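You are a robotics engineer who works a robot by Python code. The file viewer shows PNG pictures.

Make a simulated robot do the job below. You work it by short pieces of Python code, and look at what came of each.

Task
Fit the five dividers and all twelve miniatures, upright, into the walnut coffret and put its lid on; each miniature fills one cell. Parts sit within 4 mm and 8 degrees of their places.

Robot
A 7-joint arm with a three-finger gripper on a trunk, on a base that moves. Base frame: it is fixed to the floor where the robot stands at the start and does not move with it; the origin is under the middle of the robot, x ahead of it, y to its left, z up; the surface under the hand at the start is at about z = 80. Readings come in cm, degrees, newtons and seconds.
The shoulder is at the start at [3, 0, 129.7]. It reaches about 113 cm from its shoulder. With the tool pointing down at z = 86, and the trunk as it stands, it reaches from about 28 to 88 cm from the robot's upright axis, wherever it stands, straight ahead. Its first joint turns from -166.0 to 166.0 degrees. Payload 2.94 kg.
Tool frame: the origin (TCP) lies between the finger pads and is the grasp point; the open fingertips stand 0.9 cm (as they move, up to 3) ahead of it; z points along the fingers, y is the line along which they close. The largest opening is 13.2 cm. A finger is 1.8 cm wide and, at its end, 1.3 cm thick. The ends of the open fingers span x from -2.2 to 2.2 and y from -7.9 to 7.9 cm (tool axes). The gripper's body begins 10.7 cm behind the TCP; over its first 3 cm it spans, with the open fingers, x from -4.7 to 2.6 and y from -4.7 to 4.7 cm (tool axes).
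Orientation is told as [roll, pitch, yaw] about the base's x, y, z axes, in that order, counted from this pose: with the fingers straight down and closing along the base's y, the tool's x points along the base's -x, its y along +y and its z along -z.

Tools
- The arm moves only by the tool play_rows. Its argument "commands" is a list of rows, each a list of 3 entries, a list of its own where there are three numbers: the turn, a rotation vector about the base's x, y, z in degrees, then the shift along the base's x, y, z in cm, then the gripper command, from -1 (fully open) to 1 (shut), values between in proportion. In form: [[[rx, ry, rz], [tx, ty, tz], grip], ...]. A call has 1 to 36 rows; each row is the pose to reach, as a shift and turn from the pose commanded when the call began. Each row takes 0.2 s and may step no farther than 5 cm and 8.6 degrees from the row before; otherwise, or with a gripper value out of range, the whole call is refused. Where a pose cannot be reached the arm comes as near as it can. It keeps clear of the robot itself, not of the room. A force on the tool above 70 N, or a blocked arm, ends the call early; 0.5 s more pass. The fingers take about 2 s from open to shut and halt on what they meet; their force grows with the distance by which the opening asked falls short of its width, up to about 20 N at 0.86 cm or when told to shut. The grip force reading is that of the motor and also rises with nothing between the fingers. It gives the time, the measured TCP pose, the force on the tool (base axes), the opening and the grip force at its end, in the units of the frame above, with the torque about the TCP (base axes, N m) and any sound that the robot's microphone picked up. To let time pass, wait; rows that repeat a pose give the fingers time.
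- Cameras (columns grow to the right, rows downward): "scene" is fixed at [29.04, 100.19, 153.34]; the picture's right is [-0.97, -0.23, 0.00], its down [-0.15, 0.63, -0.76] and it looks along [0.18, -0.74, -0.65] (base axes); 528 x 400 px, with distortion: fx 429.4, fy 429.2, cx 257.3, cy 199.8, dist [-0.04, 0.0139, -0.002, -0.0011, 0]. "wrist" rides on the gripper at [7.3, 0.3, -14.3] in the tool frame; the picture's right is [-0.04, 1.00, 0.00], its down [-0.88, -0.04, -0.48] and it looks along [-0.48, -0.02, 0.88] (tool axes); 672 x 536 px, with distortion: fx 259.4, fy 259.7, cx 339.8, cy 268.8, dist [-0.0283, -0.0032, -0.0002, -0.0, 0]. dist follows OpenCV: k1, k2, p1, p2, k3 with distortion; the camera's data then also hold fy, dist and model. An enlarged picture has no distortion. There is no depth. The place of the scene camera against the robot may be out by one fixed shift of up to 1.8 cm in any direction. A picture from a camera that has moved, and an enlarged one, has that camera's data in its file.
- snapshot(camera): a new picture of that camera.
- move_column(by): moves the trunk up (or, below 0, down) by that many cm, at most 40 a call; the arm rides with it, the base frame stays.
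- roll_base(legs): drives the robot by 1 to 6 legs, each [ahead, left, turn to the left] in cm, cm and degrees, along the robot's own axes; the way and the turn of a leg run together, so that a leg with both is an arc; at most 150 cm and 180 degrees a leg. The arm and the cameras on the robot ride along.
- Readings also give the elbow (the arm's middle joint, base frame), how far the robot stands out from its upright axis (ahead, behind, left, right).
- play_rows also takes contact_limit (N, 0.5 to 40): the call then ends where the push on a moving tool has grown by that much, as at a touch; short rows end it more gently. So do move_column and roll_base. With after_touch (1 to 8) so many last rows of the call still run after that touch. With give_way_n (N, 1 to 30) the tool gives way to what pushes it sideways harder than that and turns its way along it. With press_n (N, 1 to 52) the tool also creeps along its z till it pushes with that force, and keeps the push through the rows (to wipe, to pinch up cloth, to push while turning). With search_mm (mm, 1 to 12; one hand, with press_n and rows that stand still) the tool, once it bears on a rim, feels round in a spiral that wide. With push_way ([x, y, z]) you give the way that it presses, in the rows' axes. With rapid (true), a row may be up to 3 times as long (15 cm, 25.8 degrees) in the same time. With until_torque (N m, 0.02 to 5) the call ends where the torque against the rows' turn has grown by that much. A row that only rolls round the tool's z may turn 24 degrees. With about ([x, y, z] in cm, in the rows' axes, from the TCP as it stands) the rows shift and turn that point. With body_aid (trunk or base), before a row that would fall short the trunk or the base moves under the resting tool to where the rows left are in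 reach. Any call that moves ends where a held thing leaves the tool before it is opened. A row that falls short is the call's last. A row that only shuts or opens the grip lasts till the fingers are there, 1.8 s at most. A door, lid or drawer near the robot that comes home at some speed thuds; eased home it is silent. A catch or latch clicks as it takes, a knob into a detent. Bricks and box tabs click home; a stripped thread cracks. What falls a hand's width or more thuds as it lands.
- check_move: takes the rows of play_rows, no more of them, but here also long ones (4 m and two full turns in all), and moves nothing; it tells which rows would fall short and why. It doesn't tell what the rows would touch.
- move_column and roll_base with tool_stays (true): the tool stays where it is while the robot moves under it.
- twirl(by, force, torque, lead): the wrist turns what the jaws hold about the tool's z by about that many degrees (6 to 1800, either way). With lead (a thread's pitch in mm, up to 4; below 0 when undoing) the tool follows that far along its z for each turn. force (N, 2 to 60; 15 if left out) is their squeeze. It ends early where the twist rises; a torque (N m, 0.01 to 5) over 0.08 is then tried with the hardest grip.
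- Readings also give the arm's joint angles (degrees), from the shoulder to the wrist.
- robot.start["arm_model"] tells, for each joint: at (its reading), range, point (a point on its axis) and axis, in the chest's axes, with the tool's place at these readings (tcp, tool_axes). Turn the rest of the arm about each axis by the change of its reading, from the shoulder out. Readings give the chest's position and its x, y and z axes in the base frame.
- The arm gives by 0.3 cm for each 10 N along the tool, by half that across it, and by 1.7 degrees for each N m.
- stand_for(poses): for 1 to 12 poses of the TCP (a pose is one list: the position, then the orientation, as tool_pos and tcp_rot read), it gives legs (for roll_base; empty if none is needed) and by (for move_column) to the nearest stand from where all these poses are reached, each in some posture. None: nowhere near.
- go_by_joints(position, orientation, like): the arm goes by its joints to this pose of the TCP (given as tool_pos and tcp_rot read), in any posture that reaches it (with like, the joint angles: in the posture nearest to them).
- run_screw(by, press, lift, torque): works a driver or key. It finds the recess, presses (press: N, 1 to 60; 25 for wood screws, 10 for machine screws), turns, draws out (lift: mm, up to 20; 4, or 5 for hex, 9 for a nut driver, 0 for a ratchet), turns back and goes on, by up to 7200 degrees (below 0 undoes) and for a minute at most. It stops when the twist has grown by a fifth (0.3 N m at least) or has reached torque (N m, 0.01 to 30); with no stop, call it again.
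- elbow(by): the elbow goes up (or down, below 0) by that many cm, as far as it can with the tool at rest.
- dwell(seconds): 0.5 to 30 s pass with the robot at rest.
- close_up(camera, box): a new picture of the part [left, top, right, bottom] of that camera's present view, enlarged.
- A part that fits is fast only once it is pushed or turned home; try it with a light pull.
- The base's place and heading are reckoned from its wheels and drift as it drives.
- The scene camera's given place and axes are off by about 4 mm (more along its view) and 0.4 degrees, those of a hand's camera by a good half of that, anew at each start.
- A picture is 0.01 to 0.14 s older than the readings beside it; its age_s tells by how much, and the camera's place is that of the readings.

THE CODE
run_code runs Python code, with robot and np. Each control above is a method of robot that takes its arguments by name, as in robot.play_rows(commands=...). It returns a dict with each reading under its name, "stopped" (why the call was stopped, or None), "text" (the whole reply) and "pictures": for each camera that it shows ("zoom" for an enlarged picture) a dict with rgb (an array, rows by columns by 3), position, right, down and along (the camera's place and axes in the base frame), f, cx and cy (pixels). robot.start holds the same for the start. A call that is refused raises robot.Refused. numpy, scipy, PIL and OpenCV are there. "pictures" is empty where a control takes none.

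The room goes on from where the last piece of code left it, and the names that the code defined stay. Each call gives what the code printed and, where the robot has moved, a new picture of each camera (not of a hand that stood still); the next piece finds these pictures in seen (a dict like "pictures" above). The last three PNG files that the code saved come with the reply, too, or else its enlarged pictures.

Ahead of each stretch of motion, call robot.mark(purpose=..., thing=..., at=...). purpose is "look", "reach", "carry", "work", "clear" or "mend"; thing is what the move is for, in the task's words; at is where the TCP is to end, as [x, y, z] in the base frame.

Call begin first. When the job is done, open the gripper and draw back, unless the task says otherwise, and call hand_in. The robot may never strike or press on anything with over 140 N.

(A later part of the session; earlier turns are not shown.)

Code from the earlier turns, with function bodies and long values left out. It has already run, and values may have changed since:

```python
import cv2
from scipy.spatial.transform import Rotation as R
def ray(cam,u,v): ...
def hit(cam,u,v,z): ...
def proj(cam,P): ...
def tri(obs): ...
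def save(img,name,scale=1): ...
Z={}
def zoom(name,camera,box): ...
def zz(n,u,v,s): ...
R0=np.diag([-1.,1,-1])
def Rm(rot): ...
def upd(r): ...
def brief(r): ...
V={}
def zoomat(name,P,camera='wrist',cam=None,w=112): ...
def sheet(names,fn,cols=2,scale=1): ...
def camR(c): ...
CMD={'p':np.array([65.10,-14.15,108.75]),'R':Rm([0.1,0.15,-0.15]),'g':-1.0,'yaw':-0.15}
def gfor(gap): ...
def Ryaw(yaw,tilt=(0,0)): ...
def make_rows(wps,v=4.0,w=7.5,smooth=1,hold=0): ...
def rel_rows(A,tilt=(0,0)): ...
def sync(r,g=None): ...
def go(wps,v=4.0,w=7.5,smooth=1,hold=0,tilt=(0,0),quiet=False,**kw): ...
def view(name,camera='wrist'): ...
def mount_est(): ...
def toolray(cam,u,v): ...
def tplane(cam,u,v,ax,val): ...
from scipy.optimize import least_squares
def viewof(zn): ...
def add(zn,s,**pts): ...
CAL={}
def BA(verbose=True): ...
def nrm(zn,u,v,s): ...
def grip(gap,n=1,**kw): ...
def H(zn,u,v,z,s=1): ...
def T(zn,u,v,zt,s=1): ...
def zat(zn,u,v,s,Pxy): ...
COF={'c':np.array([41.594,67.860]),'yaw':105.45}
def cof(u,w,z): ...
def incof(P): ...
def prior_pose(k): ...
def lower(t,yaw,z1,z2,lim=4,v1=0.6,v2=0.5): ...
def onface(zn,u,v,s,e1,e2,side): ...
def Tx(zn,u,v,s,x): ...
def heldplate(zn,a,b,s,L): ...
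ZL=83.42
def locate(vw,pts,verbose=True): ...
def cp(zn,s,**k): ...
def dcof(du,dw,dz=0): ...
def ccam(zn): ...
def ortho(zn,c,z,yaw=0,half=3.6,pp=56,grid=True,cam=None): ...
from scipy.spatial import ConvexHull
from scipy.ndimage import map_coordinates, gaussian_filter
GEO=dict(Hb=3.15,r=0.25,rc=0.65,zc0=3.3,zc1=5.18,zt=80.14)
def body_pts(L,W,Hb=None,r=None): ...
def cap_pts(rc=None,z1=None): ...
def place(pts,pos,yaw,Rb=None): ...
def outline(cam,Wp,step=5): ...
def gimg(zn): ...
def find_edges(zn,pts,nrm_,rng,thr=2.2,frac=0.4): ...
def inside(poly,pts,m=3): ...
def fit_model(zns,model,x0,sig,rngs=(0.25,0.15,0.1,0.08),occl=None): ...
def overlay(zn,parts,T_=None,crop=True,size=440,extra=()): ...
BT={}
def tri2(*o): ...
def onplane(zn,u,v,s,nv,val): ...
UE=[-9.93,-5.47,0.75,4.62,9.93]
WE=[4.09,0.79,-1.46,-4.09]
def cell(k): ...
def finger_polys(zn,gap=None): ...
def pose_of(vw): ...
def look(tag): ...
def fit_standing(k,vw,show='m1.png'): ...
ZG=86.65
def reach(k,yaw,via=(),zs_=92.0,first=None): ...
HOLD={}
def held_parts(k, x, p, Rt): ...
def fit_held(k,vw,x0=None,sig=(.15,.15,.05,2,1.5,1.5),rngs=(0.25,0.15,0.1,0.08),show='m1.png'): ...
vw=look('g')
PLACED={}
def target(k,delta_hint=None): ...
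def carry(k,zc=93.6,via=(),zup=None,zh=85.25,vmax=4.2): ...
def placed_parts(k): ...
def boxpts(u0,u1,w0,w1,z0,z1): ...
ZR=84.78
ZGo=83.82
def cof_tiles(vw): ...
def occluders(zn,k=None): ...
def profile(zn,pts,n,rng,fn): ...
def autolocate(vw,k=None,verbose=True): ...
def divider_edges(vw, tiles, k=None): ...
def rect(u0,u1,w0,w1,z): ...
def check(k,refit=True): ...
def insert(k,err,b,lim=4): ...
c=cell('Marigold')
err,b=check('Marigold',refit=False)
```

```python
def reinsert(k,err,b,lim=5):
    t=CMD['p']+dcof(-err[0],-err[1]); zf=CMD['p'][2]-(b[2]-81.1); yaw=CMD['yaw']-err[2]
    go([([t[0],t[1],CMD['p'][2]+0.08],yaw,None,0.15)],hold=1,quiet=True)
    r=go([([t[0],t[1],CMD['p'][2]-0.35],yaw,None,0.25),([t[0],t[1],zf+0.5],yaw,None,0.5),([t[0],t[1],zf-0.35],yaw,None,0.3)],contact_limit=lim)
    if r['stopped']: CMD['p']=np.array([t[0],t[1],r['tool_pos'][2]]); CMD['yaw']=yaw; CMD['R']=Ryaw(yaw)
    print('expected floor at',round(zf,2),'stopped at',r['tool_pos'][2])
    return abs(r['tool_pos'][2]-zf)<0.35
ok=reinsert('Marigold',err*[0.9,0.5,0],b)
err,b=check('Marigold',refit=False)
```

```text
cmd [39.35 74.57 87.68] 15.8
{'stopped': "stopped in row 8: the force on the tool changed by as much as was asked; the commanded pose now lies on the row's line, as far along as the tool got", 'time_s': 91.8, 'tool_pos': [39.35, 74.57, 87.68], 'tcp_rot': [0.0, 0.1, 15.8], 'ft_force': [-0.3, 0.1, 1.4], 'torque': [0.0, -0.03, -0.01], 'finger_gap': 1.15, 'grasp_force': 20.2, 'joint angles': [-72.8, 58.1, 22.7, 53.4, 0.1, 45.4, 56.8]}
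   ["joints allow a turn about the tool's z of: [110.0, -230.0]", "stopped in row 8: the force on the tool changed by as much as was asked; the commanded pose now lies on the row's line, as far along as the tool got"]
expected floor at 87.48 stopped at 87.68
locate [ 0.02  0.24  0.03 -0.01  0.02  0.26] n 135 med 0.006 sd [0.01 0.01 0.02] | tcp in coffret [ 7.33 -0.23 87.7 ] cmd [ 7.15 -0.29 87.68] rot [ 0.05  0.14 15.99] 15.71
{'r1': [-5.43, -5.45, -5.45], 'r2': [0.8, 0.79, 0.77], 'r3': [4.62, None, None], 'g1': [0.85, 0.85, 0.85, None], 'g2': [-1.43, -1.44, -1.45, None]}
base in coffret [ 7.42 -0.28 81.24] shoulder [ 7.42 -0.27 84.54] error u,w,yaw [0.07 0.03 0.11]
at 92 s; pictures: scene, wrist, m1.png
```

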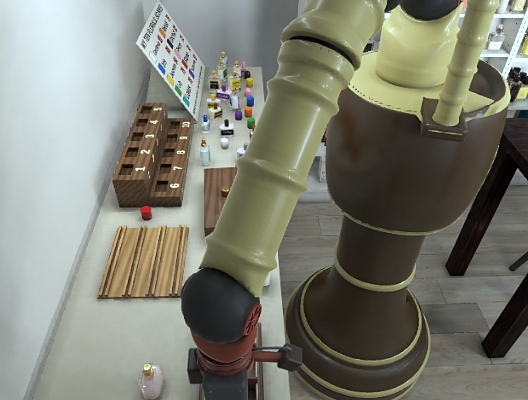

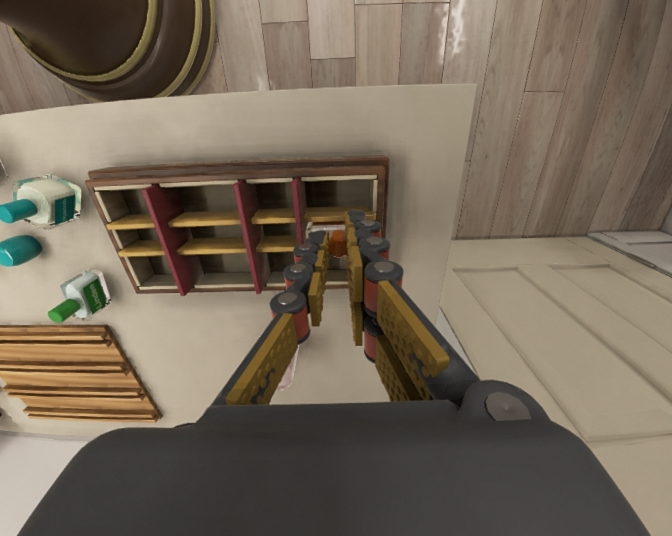

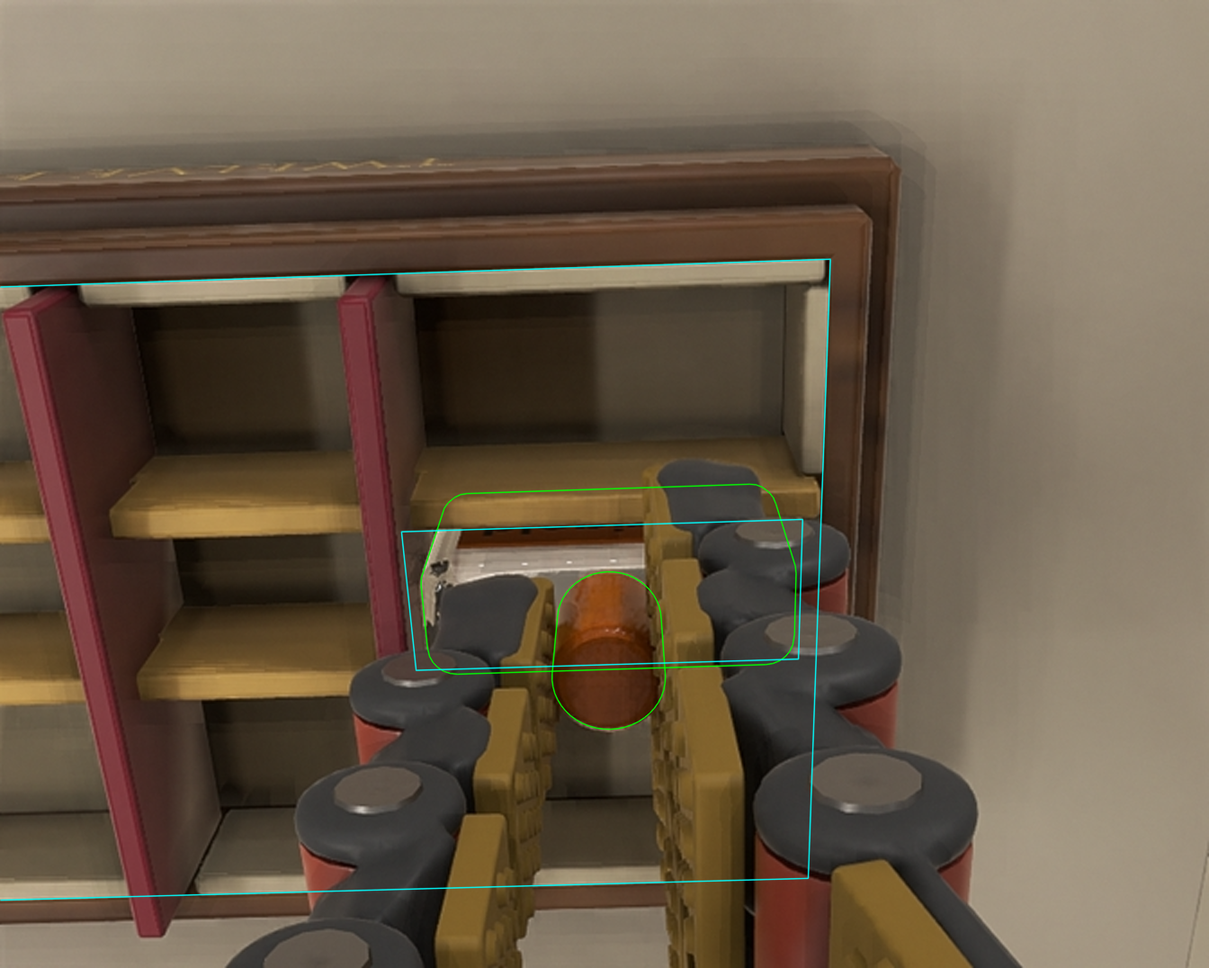

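```python
def release(k,b,gap=1.95):
    robot.mark(purpose='clear',thing=f'miniature {k}',at=[CMD['p'][0],CMD['p'][1],CMD['p'][2]+3])
    PLACED[k]=(b[0],b[1],0); return grip(gap)
def pickyaw(k,delta,near):
    y=COF['yaw']-90+delta-(COF['yaw']-BT[k]['yaw']); return y+180*round((near-y)/180)
SC0=Z['sc']['rgb'].copy()
def cof_shift():
    zoomat('sc',(230,360),camera='scene',w=105); out=[]
    for (x0,y0,x1,y1) in [(120,2,200,60),(360,2,440,60)]:
        a=cv2.cvtColor(SC0[y0:y1,x0:x1],cv2.COLOR_RGB2GRAY).astype(np.float32); b=cv2.cvtColor(Z['sc']['rgb'][y0:y1,x0:x1],cv2.COLOR_RGB2GRAY).astype(np.float32)
        try:
            M=cv2.findTransformECC(a,b,np.eye(2,3,dtype=np.float32),cv2.MOTION_TRANSLATION,(3,100,1e-5))[1]; c=((x0+x1)/2,(y0+y1)/2)
            out.append((incof(H('sc',c[0]+M[0,2],c[1]+M[1,2],ZL))-incof(H('sc',*c,ZL)))[:2].round(2).tolist())
        except Exception as e: out.append(None)
    print('coffret shift (u,w) at its two near corners',out)
release('Marigold',b)
r=reach('Linden',pickyaw('Linden',0,90))
vw=look('a'); x,im=fit_standing('Linden',vw); cof_shift()
```

```text
{'stopped': None, 'time_s': 92.7, 'tool_pos': [39.27, 74.65, 87.61], 'tcp_rot': [-0.1, 0.2, 15.8], 'ft_force': [0.0, -0.8, -0.3], 'torque': [0.01, 0.01, -0.01], 'finger_gap': 1.9, 'grasp_force': 0.0, 'joint angles': [-72.8, 58.1, 22.7, 53.4, 0.1, 45.5, 56.8]}
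   ['mean force: [-0.3, -0.14, 0.72]', "joints allow a turn about the tool's z of: [110.0, -230.0]"]
cmd [51.56 52.67 86.65] 94.23
{'stopped': None, 'time_s': 96.2, 'tool_pos': [51.41, 52.68, 86.55], 'tcp_rot': [0.1, 0.0, 94.1], 'ft_force': [-0.6, 0.3, 0.3], 'torque': [-0.01, -0.02, 0.02], 'finger_gap': 2.29, 'grasp_force': 0.0, 'joint angles': [-55.4, 39.4, 36.2, 76.6, 0.2, 27.5, -39.0]}
   ["joints allow a turn about the tool's z of: [210.0, -130.0]"]
Linden standing [51.53 52.57  4.35] change [-0.03 -0.1   0.12] (96, 0.006) in tool [ 0.15 -0.06  1.18]
coffret shift (u,w) at its two near corners [[0.01, -0.01], [-0.0, 0.0]]
at 96 s; pictures: scene, wrist, m1.png
```

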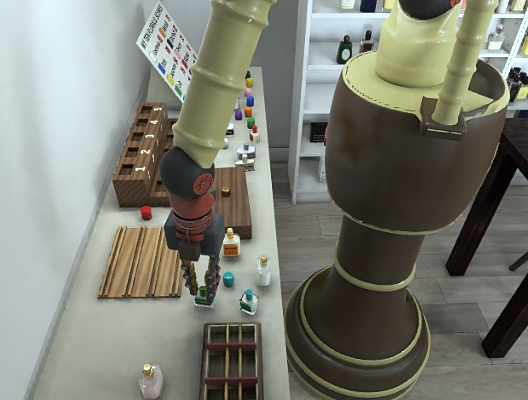

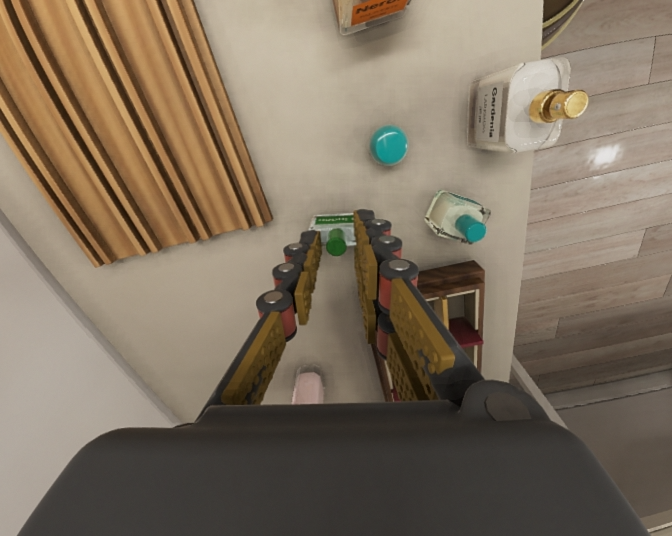

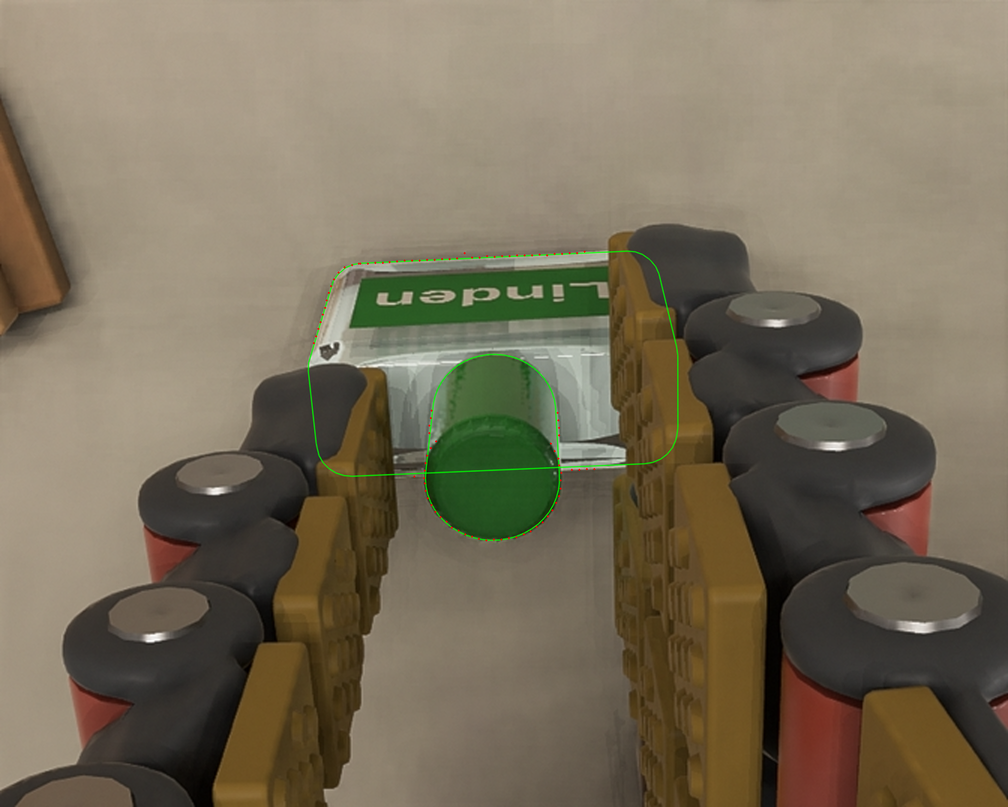

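```python
ZF=81.2
def carry(k,zc=94.6,via=(),zup=None,zh=85.2,vmax=4.2,bias=(-0.05,-0.02)):
    t,yaw=target(k); t=t+dcof(*bias); p=CMD['p'].copy(); y0=CMD['yaw']; d=t[:2]-p[:2]; d/=np.linalg.norm(d); zup=zup or zc
    robot.mark(purpose='carry',thing=f'miniature {k}',at=[t[0],t[1],t[2]+ZF])
    sg=np.sign(yaw-y0)*min(4,abs(yaw-y0)/4)
    wps=[([p[0],p[1],p[2]+1.2],None,None,1.2),([p[0],p[1],zup-1.5],None,None,2.8),([*(p[:2]+2*d),zup],y0+sg,None,3)]+list(via)+[([*(t[:2]-2.0*d),zc+0.3],yaw-sg,None,vmax),([*t[:2],t[2]+zh+2.6],yaw,None,1.6),([*t[:2],t[2]+zh],yaw,None,1.0)]
    return go(wps,w=8.0,hold=2)
def insert(k,err,b,lim=5):
    t=CMD['p']+dcof(-err[0],-err[1]); zf=CMD['p'][2]-(b[2]-ZF); yaw=CMD['yaw']-err[2]
    r=go([([t[0],t[1],CMD['p'][2]-0.3],yaw,None,0.25),([t[0],t[1],zf+0.5],yaw,None,0.5),([t[0],t[1],zf-0.35],yaw,None,0.3)],contact_limit=lim)
    if r['stopped']: CMD['p']=np.array([t[0],t[1],r['tool_pos'][2]]); CMD['yaw']=yaw; CMD['R']=Ryaw(yaw)
    print('expected floor at',round(zf,2),'stopped at',r['tool_pos'][2])
    return abs(r['tool_pos'][2]-zf)<0.35
def take(k):
    r=grip(0,2); assert 0.95<r['finger_gap']<1.45, 'odd grip'
    vw=look('g'); x,im=fit_held(k,vw,show='m0.png'); assert abs(x[0])<0.25 and abs(x[4])<3 and abs(x[5])<3
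take('Linden')
r=carry('Linden')
err,b=check('Linden')
```

```text
{'stopped': None, 'time_s': 97.3, 'tool_pos': [51.42, 52.65, 86.54], 'tcp_rot': [0.2, 0.0, 94.1], 'ft_force': [0.2, 0.6, 0.5], 'torque': [0.0, 0.03, 0.03], 'finger_gap': 1.23, 'grasp_force': 20.0, 'joint angles': [-55.4, 39.4, 36.2, 76.6, 0.2, 27.6, -39.1]}
   ['mean force: [-0.1, -0.18, 0.23]', "joints allow a turn about the tool's z of: [210.0, -130.0]"]
Linden held [  0.11   0.08   1.17 -88.81   0.42   0.01] (54, 0.003) bottom centre in tool [0.11 0.05 6.39]
cmd [43.39 60.16 91.59] 14.26
{'stopped': None, 'time_s': 101.4, 'tool_pos': [43.23, 60.34, 91.48], 'tcp_rot': [-0.1, 0.1, 14.4], 'ft_force': [0.1, 0.3, -0.1], 'torque': [0.0, -0.02, 0.0], 'finger_gap': 1.23, 'grasp_force': 19.6, 'joint angles': [-65.5, 37.2, 33.5, 75.8, -0.1, 33.5, 51.1]}
   ['mean force: [-0.4, 0.13, -0.25]', "joints allow a turn about the tool's z of: [120.0, -220.0]"]
locate [ 0.09  0.01  0.06 -0.    0.02  0.15] n 131 med 0.004 sd [0.01 0.01 0.02] | tcp in coffret [-7.77 -0.28 91.56] cmd [-7.87 -0.22 91.59] rot [-0.18  0.09 14.55] 14.26
{'r1': [-5.43, None, None], 'r2': [0.8, 0.79, 0.78], 'r3': [4.64, None, 4.61], 'g1': [None, 0.84, 0.84, 0.84], 'g2': [-1.43, -1.44, -1.45, None]}
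Linden held [  0.12   0.08   1.17 -88.82   0.49  -0.05] (54, 0.003) bottom centre in tool [0.11 0.04 6.39]
base in coffret [-7.75 -0.4  85.17] shoulder [-7.71 -0.4  88.47] error u,w,yaw [ 0.03 -0.09  0.28]
at 101 s; pictures: scene, wrist, m0.png, m1.png
```

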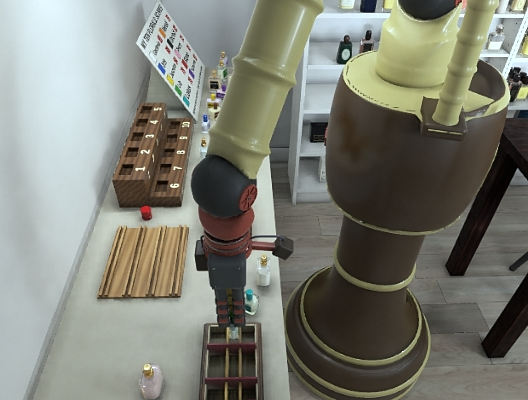

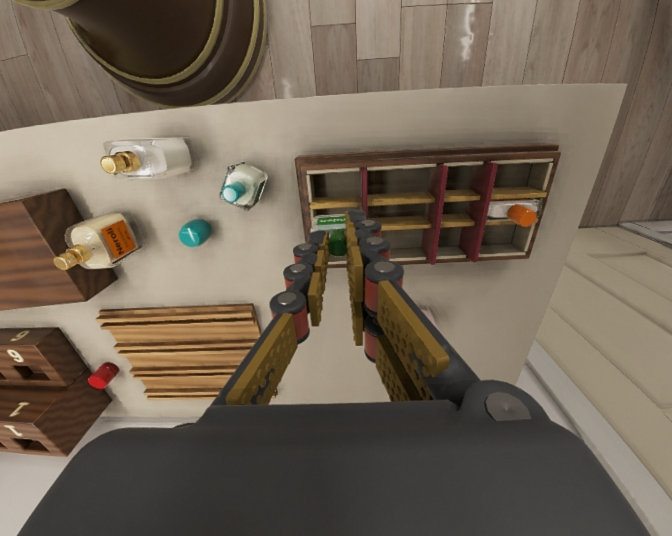

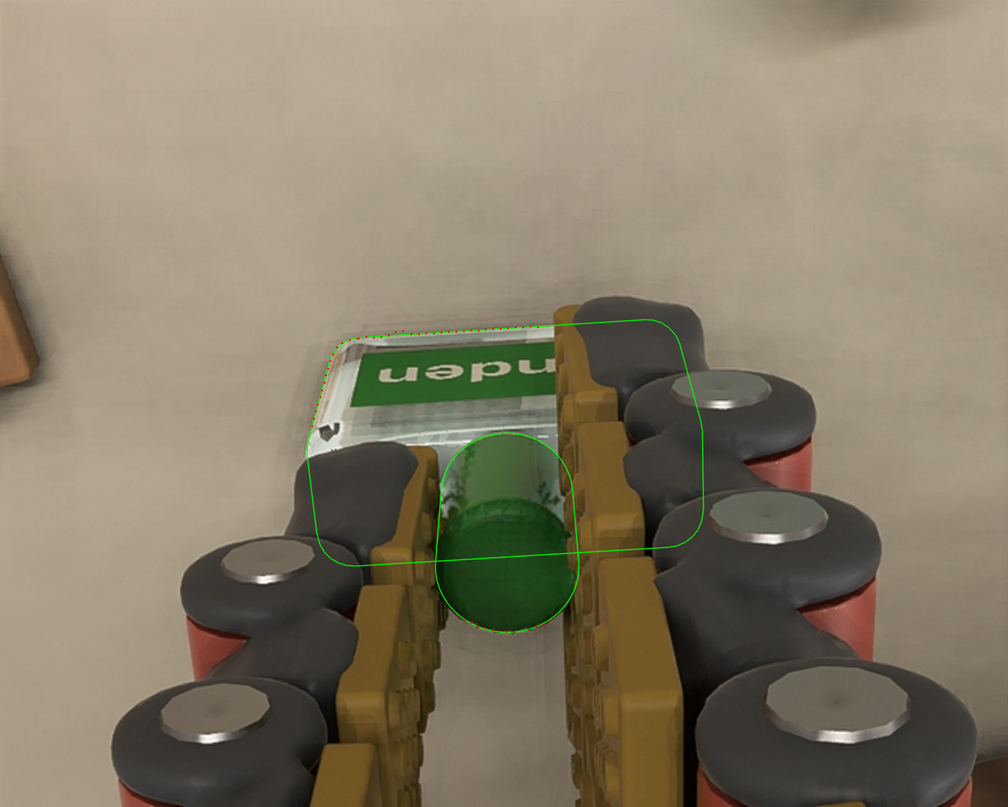

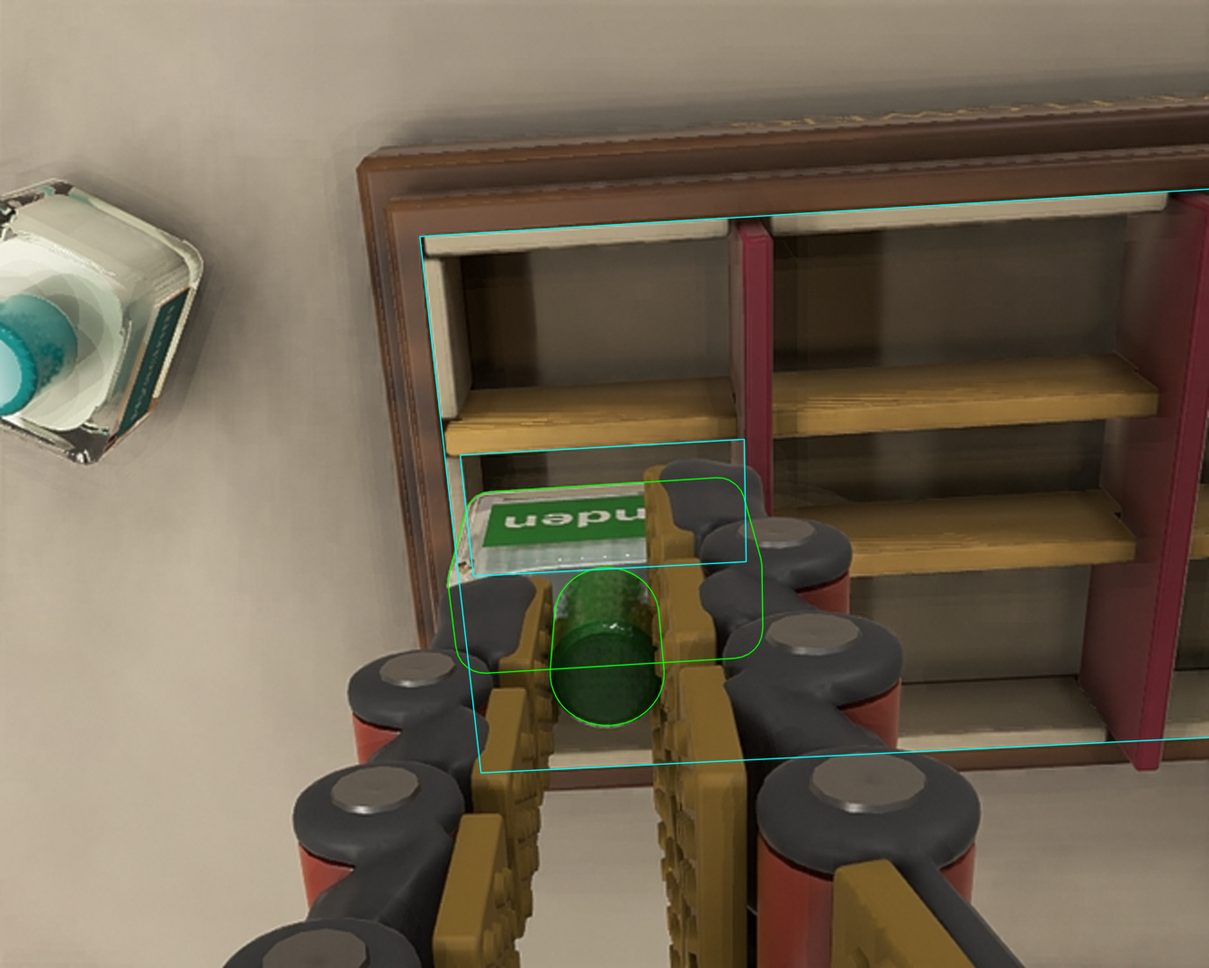

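```python
ok=insert('Linden',err*[1,0.8,1],b)
err,b=check('Linden',refit=False)
```

```text
cmd [43.5  59.94 87.52] 14.3
{'stopped': "stopped in row 12: the force on the tool changed by as much as was asked; the commanded pose now lies on the row's line, as far along as the tool got", 'time_s': 104.7, 'tool_pos': [43.5, 59.94, 87.52], 'tcp_rot': [-0.1, 0.2, 14.3], 'ft_force': [-0.8, 0.5, -0.5], 'torque': [0.03, 0.05, -0.06], 'finger_gap': 1.23, 'grasp_force': 20.3, 'joint angles': [-65.2, 41.2, 34.2, 73.4, 0.1, 31.0, 50.7]}
   ["joints allow a turn about the tool's z of: [120.0, -220.0]", "stopped in row 12: the force on the tool changed by as much as was asked; the commanded pose now lies on the row's line, as far along as the tool got"]
expected floor at 87.62 stopped at 87.52
locate [ 0.05  0.11  0.05 -0.01  0.02  0.23] n 139 med 0.004 sd [0.01 0.01 0.02] | tcp in coffret [-7.95 -0.05 87.58] cmd [-7.9  -0.14 87.52] rot [-0.11  0.24 14.5 ] 13.97
{'r1': [-5.44, None, None], 'r2': [0.79, 0.78, 0.77], 'r3': [4.62, None, 4.6], 'g1': [None, 0.87, 0.85, 0.84], 'g2': [None, -1.45, -1.45, None]}
base in coffret [-7.92 -0.19 81.19] shoulder [-7.89 -0.18 84.49] error u,w,yaw [-0.15  0.12  0.23]
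at 105 s; pictures: scene, wrist, m1.png
```

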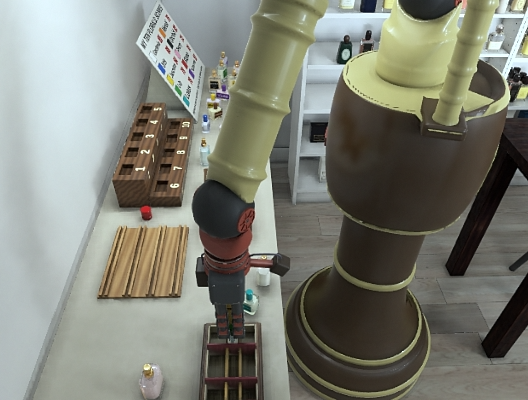

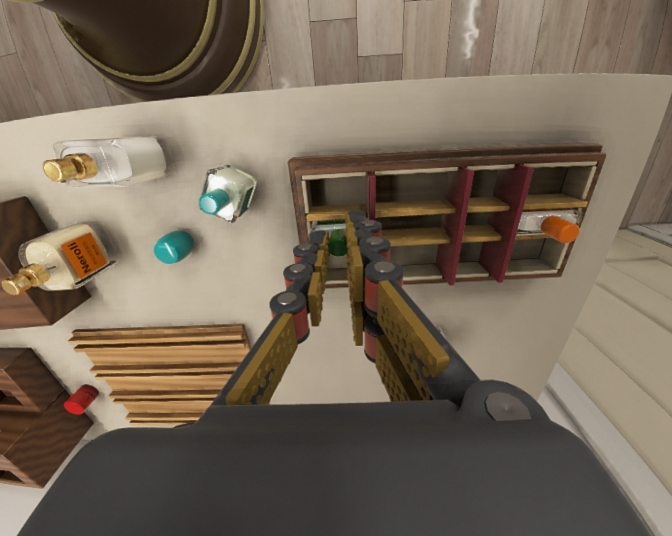

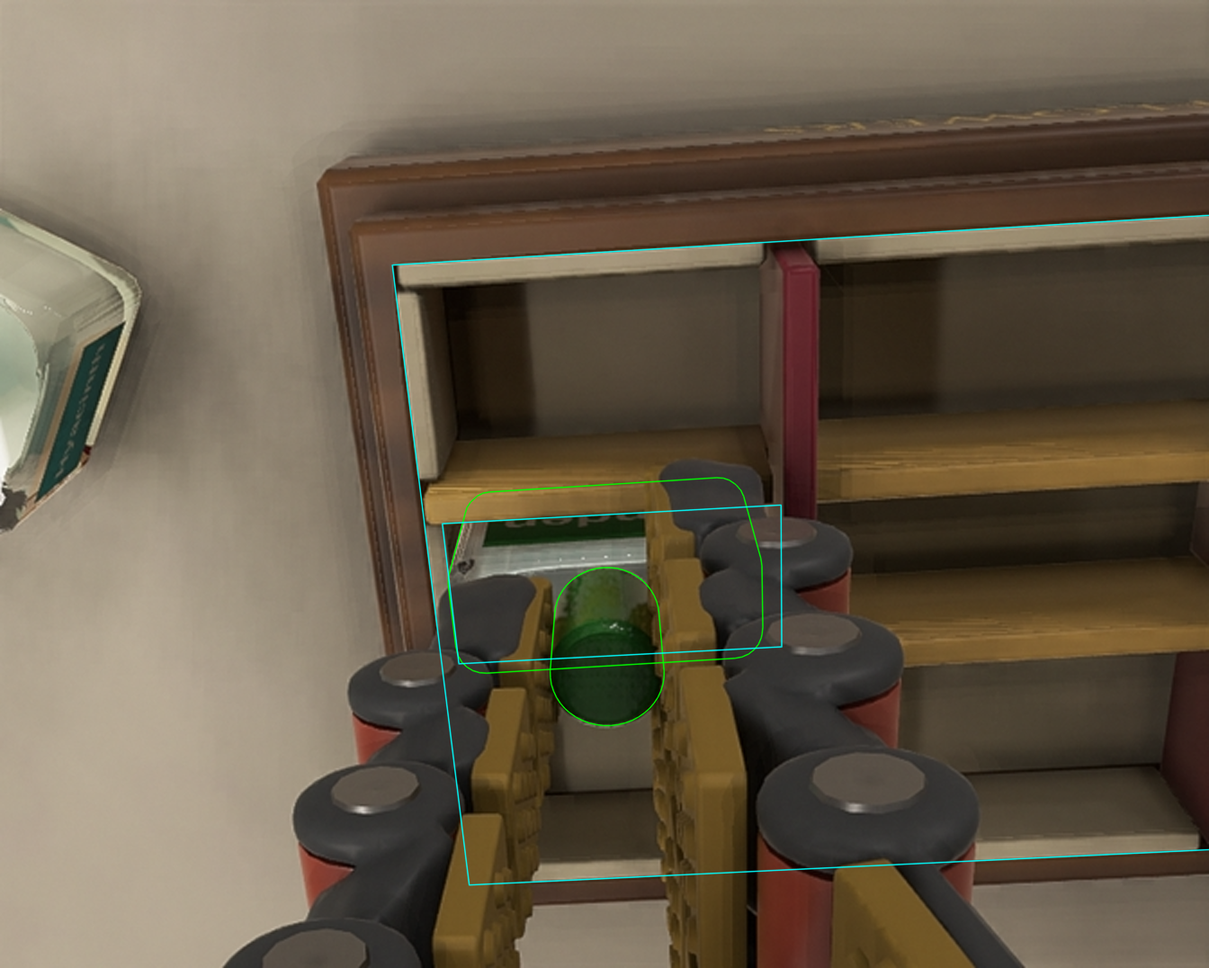

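```python
def reach(k,yaw,zs_=93.5,stop=None):
    b=BT[k]; m=b['xy']; p=CMD['p'].copy(); d=m-p[:2]; d/=np.linalg.norm(d); y0=CMD['yaw']
    robot.mark(purpose='reach',thing=f'miniature {k}',at=[m[0],m[1],ZG])
    sg=np.sign(yaw-y0)*min(4,abs(yaw-y0)/4)
    wps=[([p[0],p[1],p[2]+2.4],None,None,1.6),([*(p[:2]+2.5*d),zs_],y0+sg,None,3),([*(m-2.0*d),zs_],yaw-sg/2,2.4,4.7),([*m,zs_-2],yaw,2.4,2.0)]
    wps+=[([*m,stop],yaw,2.4,1.0)] if stop else [([*m,ZG+1],yaw,2.4,1.5),([*m,ZG],yaw,2.4,0.8)]
    return go(wps,w=8.2,hold=1)
release('Linden',b)
r=reach('Camellia',pickyaw('Camellia',0,-75),stop=90.8)
vw=look('a'); x,im=fit_standing('Camellia',vw)
for k in ['Violet','Mimosa']: fit_standing(k,vw,show=k+'.png')
```

```text
{'stopped': None, 'time_s': 105.7, 'tool_pos': [43.41, 59.99, 87.67], 'tcp_rot': [-0.2, 0.3, 13.9], 'ft_force': [0.1, -0.2, 0.0], 'torque': [0.0, -0.01, 0.04], 'finger_gap': 1.9, 'grasp_force': 0.0, 'joint angles': [-65.3, 41.2, 34.2, 73.4, 0.1, 31.1, 51.2]}
   ['mean force: [-0.04, 0.22, 0.01]', "joints allow a turn about the tool's z of: [120.0, -220.0]"]
cmd [ 71.5  -51.69  90.8 ] -75.14
{'stopped': None, 'time_s': 113.0, 'tool_pos': [71.46, -51.8, 90.93], 'tcp_rot': [0.0, 0.0, -75.1], 'ft_force': [0.2, 0.4, -0.1], 'torque': [-0.01, 0.0, -0.03], 'finger_gap': 2.37, 'grasp_force': 0.1, 'joint angles': [45.1, 59.0, 20.4, 49.7, 0.0, 50.6, 30.0]}
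   ["joints allow a turn about the tool's z of: [140.0, -200.0]"]
Camellia standing [ 71.34 -51.73  14.81] change [-0.17 -0.03 -0.05] (103, 0.014) in tool [-0.01 -0.03  5.52]
numpy/_core/fromnumeric.py:3860: RuntimeWarning: Mean of empty slice.
  return _methods._mean(a, axis=axis, dtype=dtype,
numpy/_core/_methods.py:144: RuntimeWarning: invalid value encountered in scalar divide
  ret = ret.dtype.type(ret / rcount)
Violet standing [ 72.87 -30.94  -4.55] change [0. 0. 0.] (0, nan) in tool [19.69  6.78  5.55]
Mimosa standing [ 74.46 -23.79  12.94] change [0. 0. 0.] (0, nan) in tool [26.19 10.15  5.56]
at 113 s; pictures: scene, wrist, m1.png, Violet.png, Mimosa.png
```

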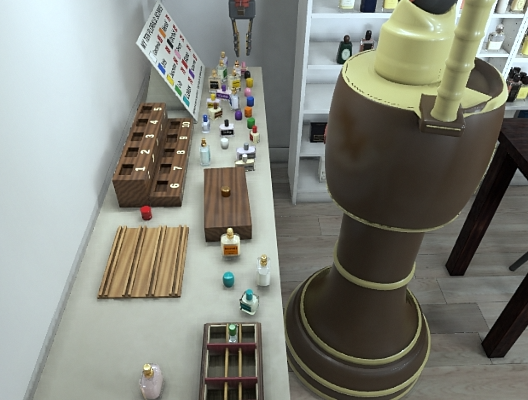

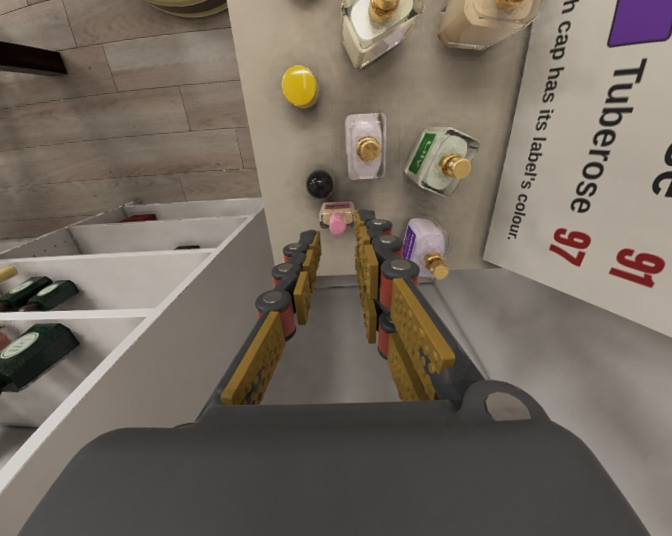

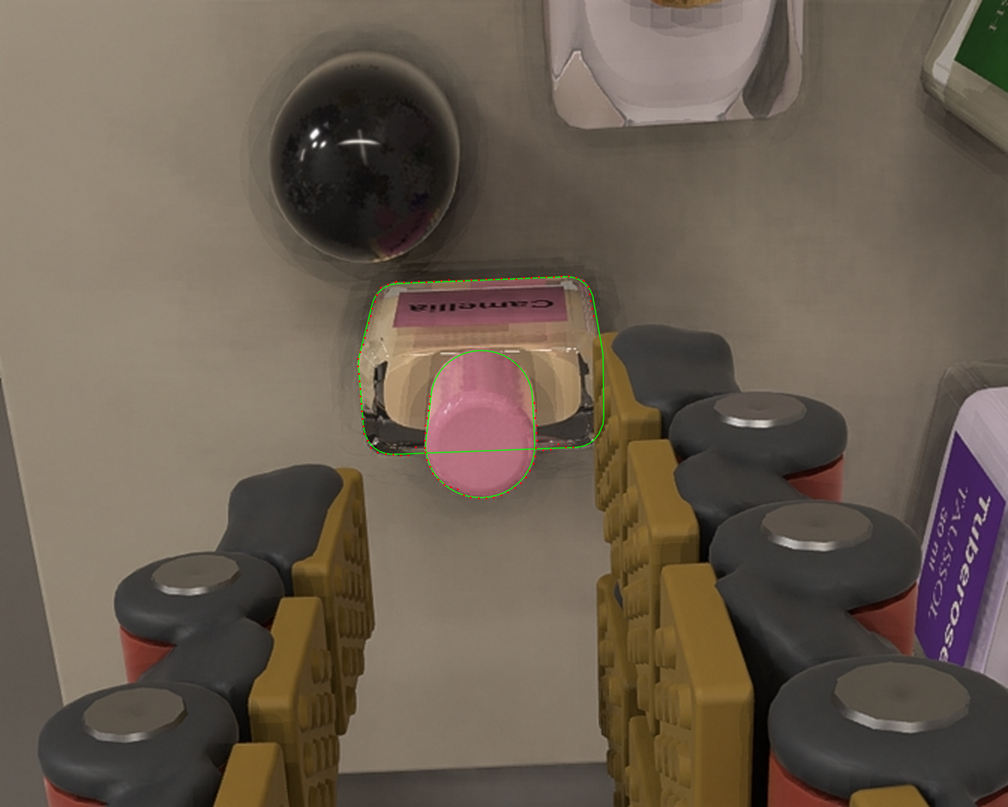

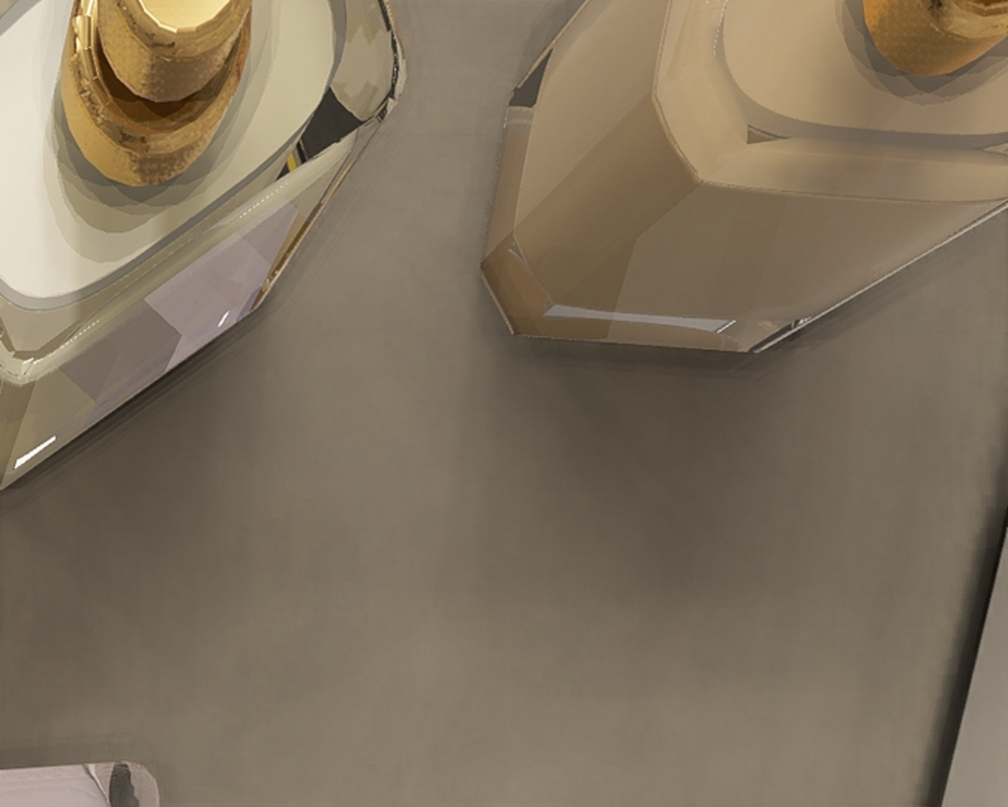

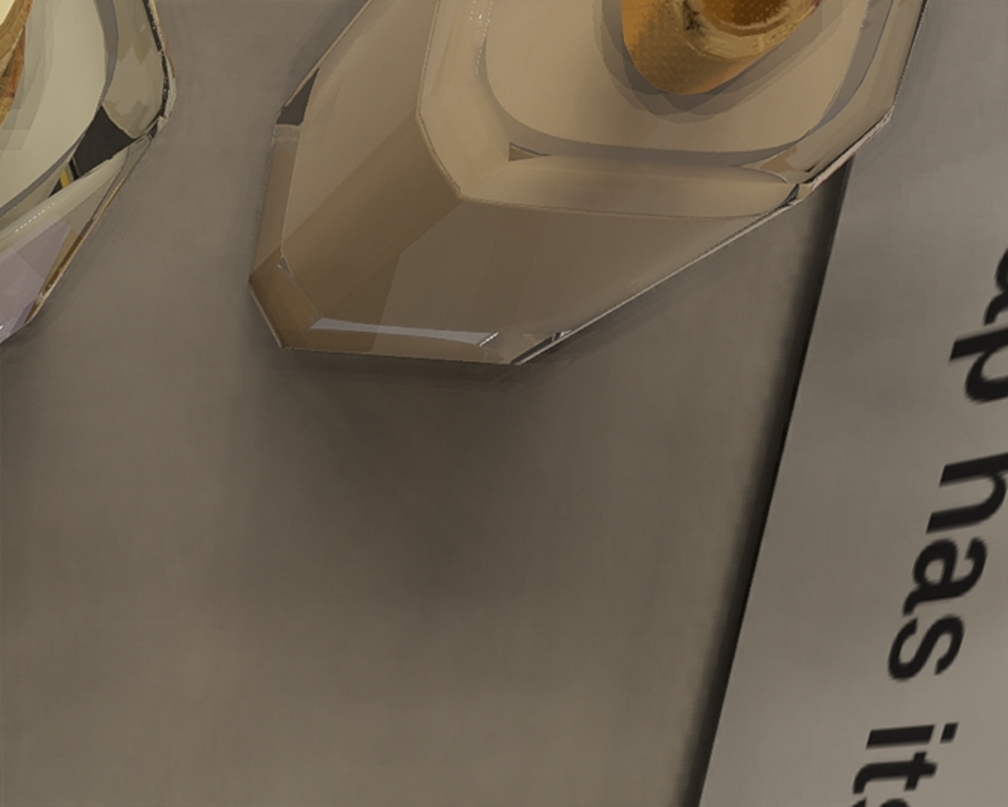

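```python
def estat(u): return np.array([0.04+0.011*u,0.04])
def carry(k,zup=96.3,zh=85.2,vmax=4.6):
    t,yaw=target(k); e=estat(incof(t)[0]); t=t-dcof(*e); yaw-=0.25; p=CMD['p'].copy(); y0=CMD['yaw']; d=t[:2]-p[:2]; D=np.linalg.norm(d); d/=D
    robot.mark(purpose='carry',thing=f'miniature {k}',at=[t[0],t[1],t[2]+ZF])
    sg=np.sign(yaw-y0)*min(4,abs(yaw-y0)/4)
    wps=[([p[0],p[1],p[2]+1.2],None,None,1.2),([p[0],p[1],zup-1.3],None,None,3.0),([*(p[:2]+2*d),zup],y0+sg,None,3)]
    if D>30: wps+=[([*(t[:2]-9*d),zup],yaw-sg,None,vmax),([*(t[:2]-2*d),95.4],yaw,None,3.2)]
    else: wps+=[([*(t[:2]-2*d),95.0],yaw-sg,None,3.5)]
    wps+=[([*t[:2],t[2]+zh+2.6],yaw,None,1.4),([*t[:2],t[2]+zh],yaw,None,1.0)]
    return go(wps,w=8.0,hold=2)
def predicted(err):
    # error to expect once the descent goes on: mostly the arm's settled offset, a little of what is seen at the pause
    vw=[v for v in V if v.startswith('c')][-1]; eh=(incof(CAL['T'][vw][0])-incof(CMD['p']))[:2]; e=err.copy()
    e[:2]+=0.7*(estat(incof(CMD['p'])[0])-eh); print('seen offset',eh,'predicted error',e); return e
m=CMD['p'][:2]+[-0.08,0.0]
r=go([([*m,ZG+1],None,2.4,1.5),([*m,ZG],None,2.4,0.8)],hold=1)
take('Camellia')
r=carry('Camellia')
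err,b=check('Camellia'); e=predicted(err)
```

```text
cmd [ 71.42 -51.69  86.65] -75.14
{'stopped': None, 'time_s': 114.5, 'tool_pos': [71.39, -51.75, 86.59], 'tcp_rot': [0.0, 0.0, -75.1], 'ft_force': [-0.3, -0.3, 0.4], 'torque': [-0.02, -0.04, -0.02], 'finger_gap': 2.37, 'grasp_force': 0.0, 'joint angles': [45.2, 63.2, 20.5, 47.4, 0.0, 48.7, 29.9]}
   ["joints allow a turn about the tool's z of: [140.0, -200.0]"]
{'stopped': None, 'time_s': 115.4, 'tool_pos': [71.36, -51.7, 86.55], 'tcp_rot': [-0.1, 0.1, -75.1], 'ft_force': [0.0, -0.1, -0.9], 'torque': [0.02, 0.01, 0.01], 'finger_gap': 1.24, 'grasp_force': 19.9, 'joint angles': [45.2, 63.2, 20.5, 47.5, 0.0, 48.7, 29.9]}
   ['mean force: [-0.18, 0.21, -0.08]', "joints allow a turn about the tool's z of: [140.0, -200.0]"]
Camellia held [-0.03  0.08  1.23 88.41 -0.66 -0.22] (48, 0.004) bottom centre in tool [-0.05  0.14  6.44]
cmd [40.45 70.1  91.64] 16.79
{'stopped': None, 'time_s': 124.5, 'tool_pos': [40.56, 69.94, 91.72], 'tcp_rot': [0.0, -0.1, 16.9], 'ft_force': [0.8, -0.4, -0.4], 'torque': [-0.04, -0.02, 0.03], 'finger_gap': 1.24, 'grasp_force': 20.1, 'joint angles': [-70.9, 47.2, 27.9, 62.2, -0.2, 42.3, 54.0]}
   ['mean force: [-0.06, -0.4, -0.56]', "joints allow a turn about the tool's z of: [110.0, -220.0]"]
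locate [-0.01  0.21  0.04 -0.    0.    0.2 ] n 130 med 0.004 sd [0.01 0.01 0.01] | tcp in coffret [ 2.51 -0.36 91.72] cmd [ 2.49 -0.4  91.64] rot [-0.01 -0.01 17.04] 16.79
{'r1': [-5.46, None, -5.49], 'r2': [0.77, 0.76, None], 'r3': [4.69, None, None], 'g1': [None, 0.9, None, 0.89], 'g2': [None, -1.44, -1.45, None]}
Camellia held [-0.05  0.07  1.22 87.92 -0.44  0.14] (48, 0.003) bottom centre in tool [-0.04  0.11  6.44]
base in coffret [ 2.63 -0.32 85.28] shoulder [ 2.6  -0.32 88.58] error u,w,yaw [-0.07 -0.01 -0.49]
seen offset [0.02 0.04] predicted error [-0.04 -0.01 -0.49]
at 124 s; pictures: scene, wrist, m0.png, m1.png
```

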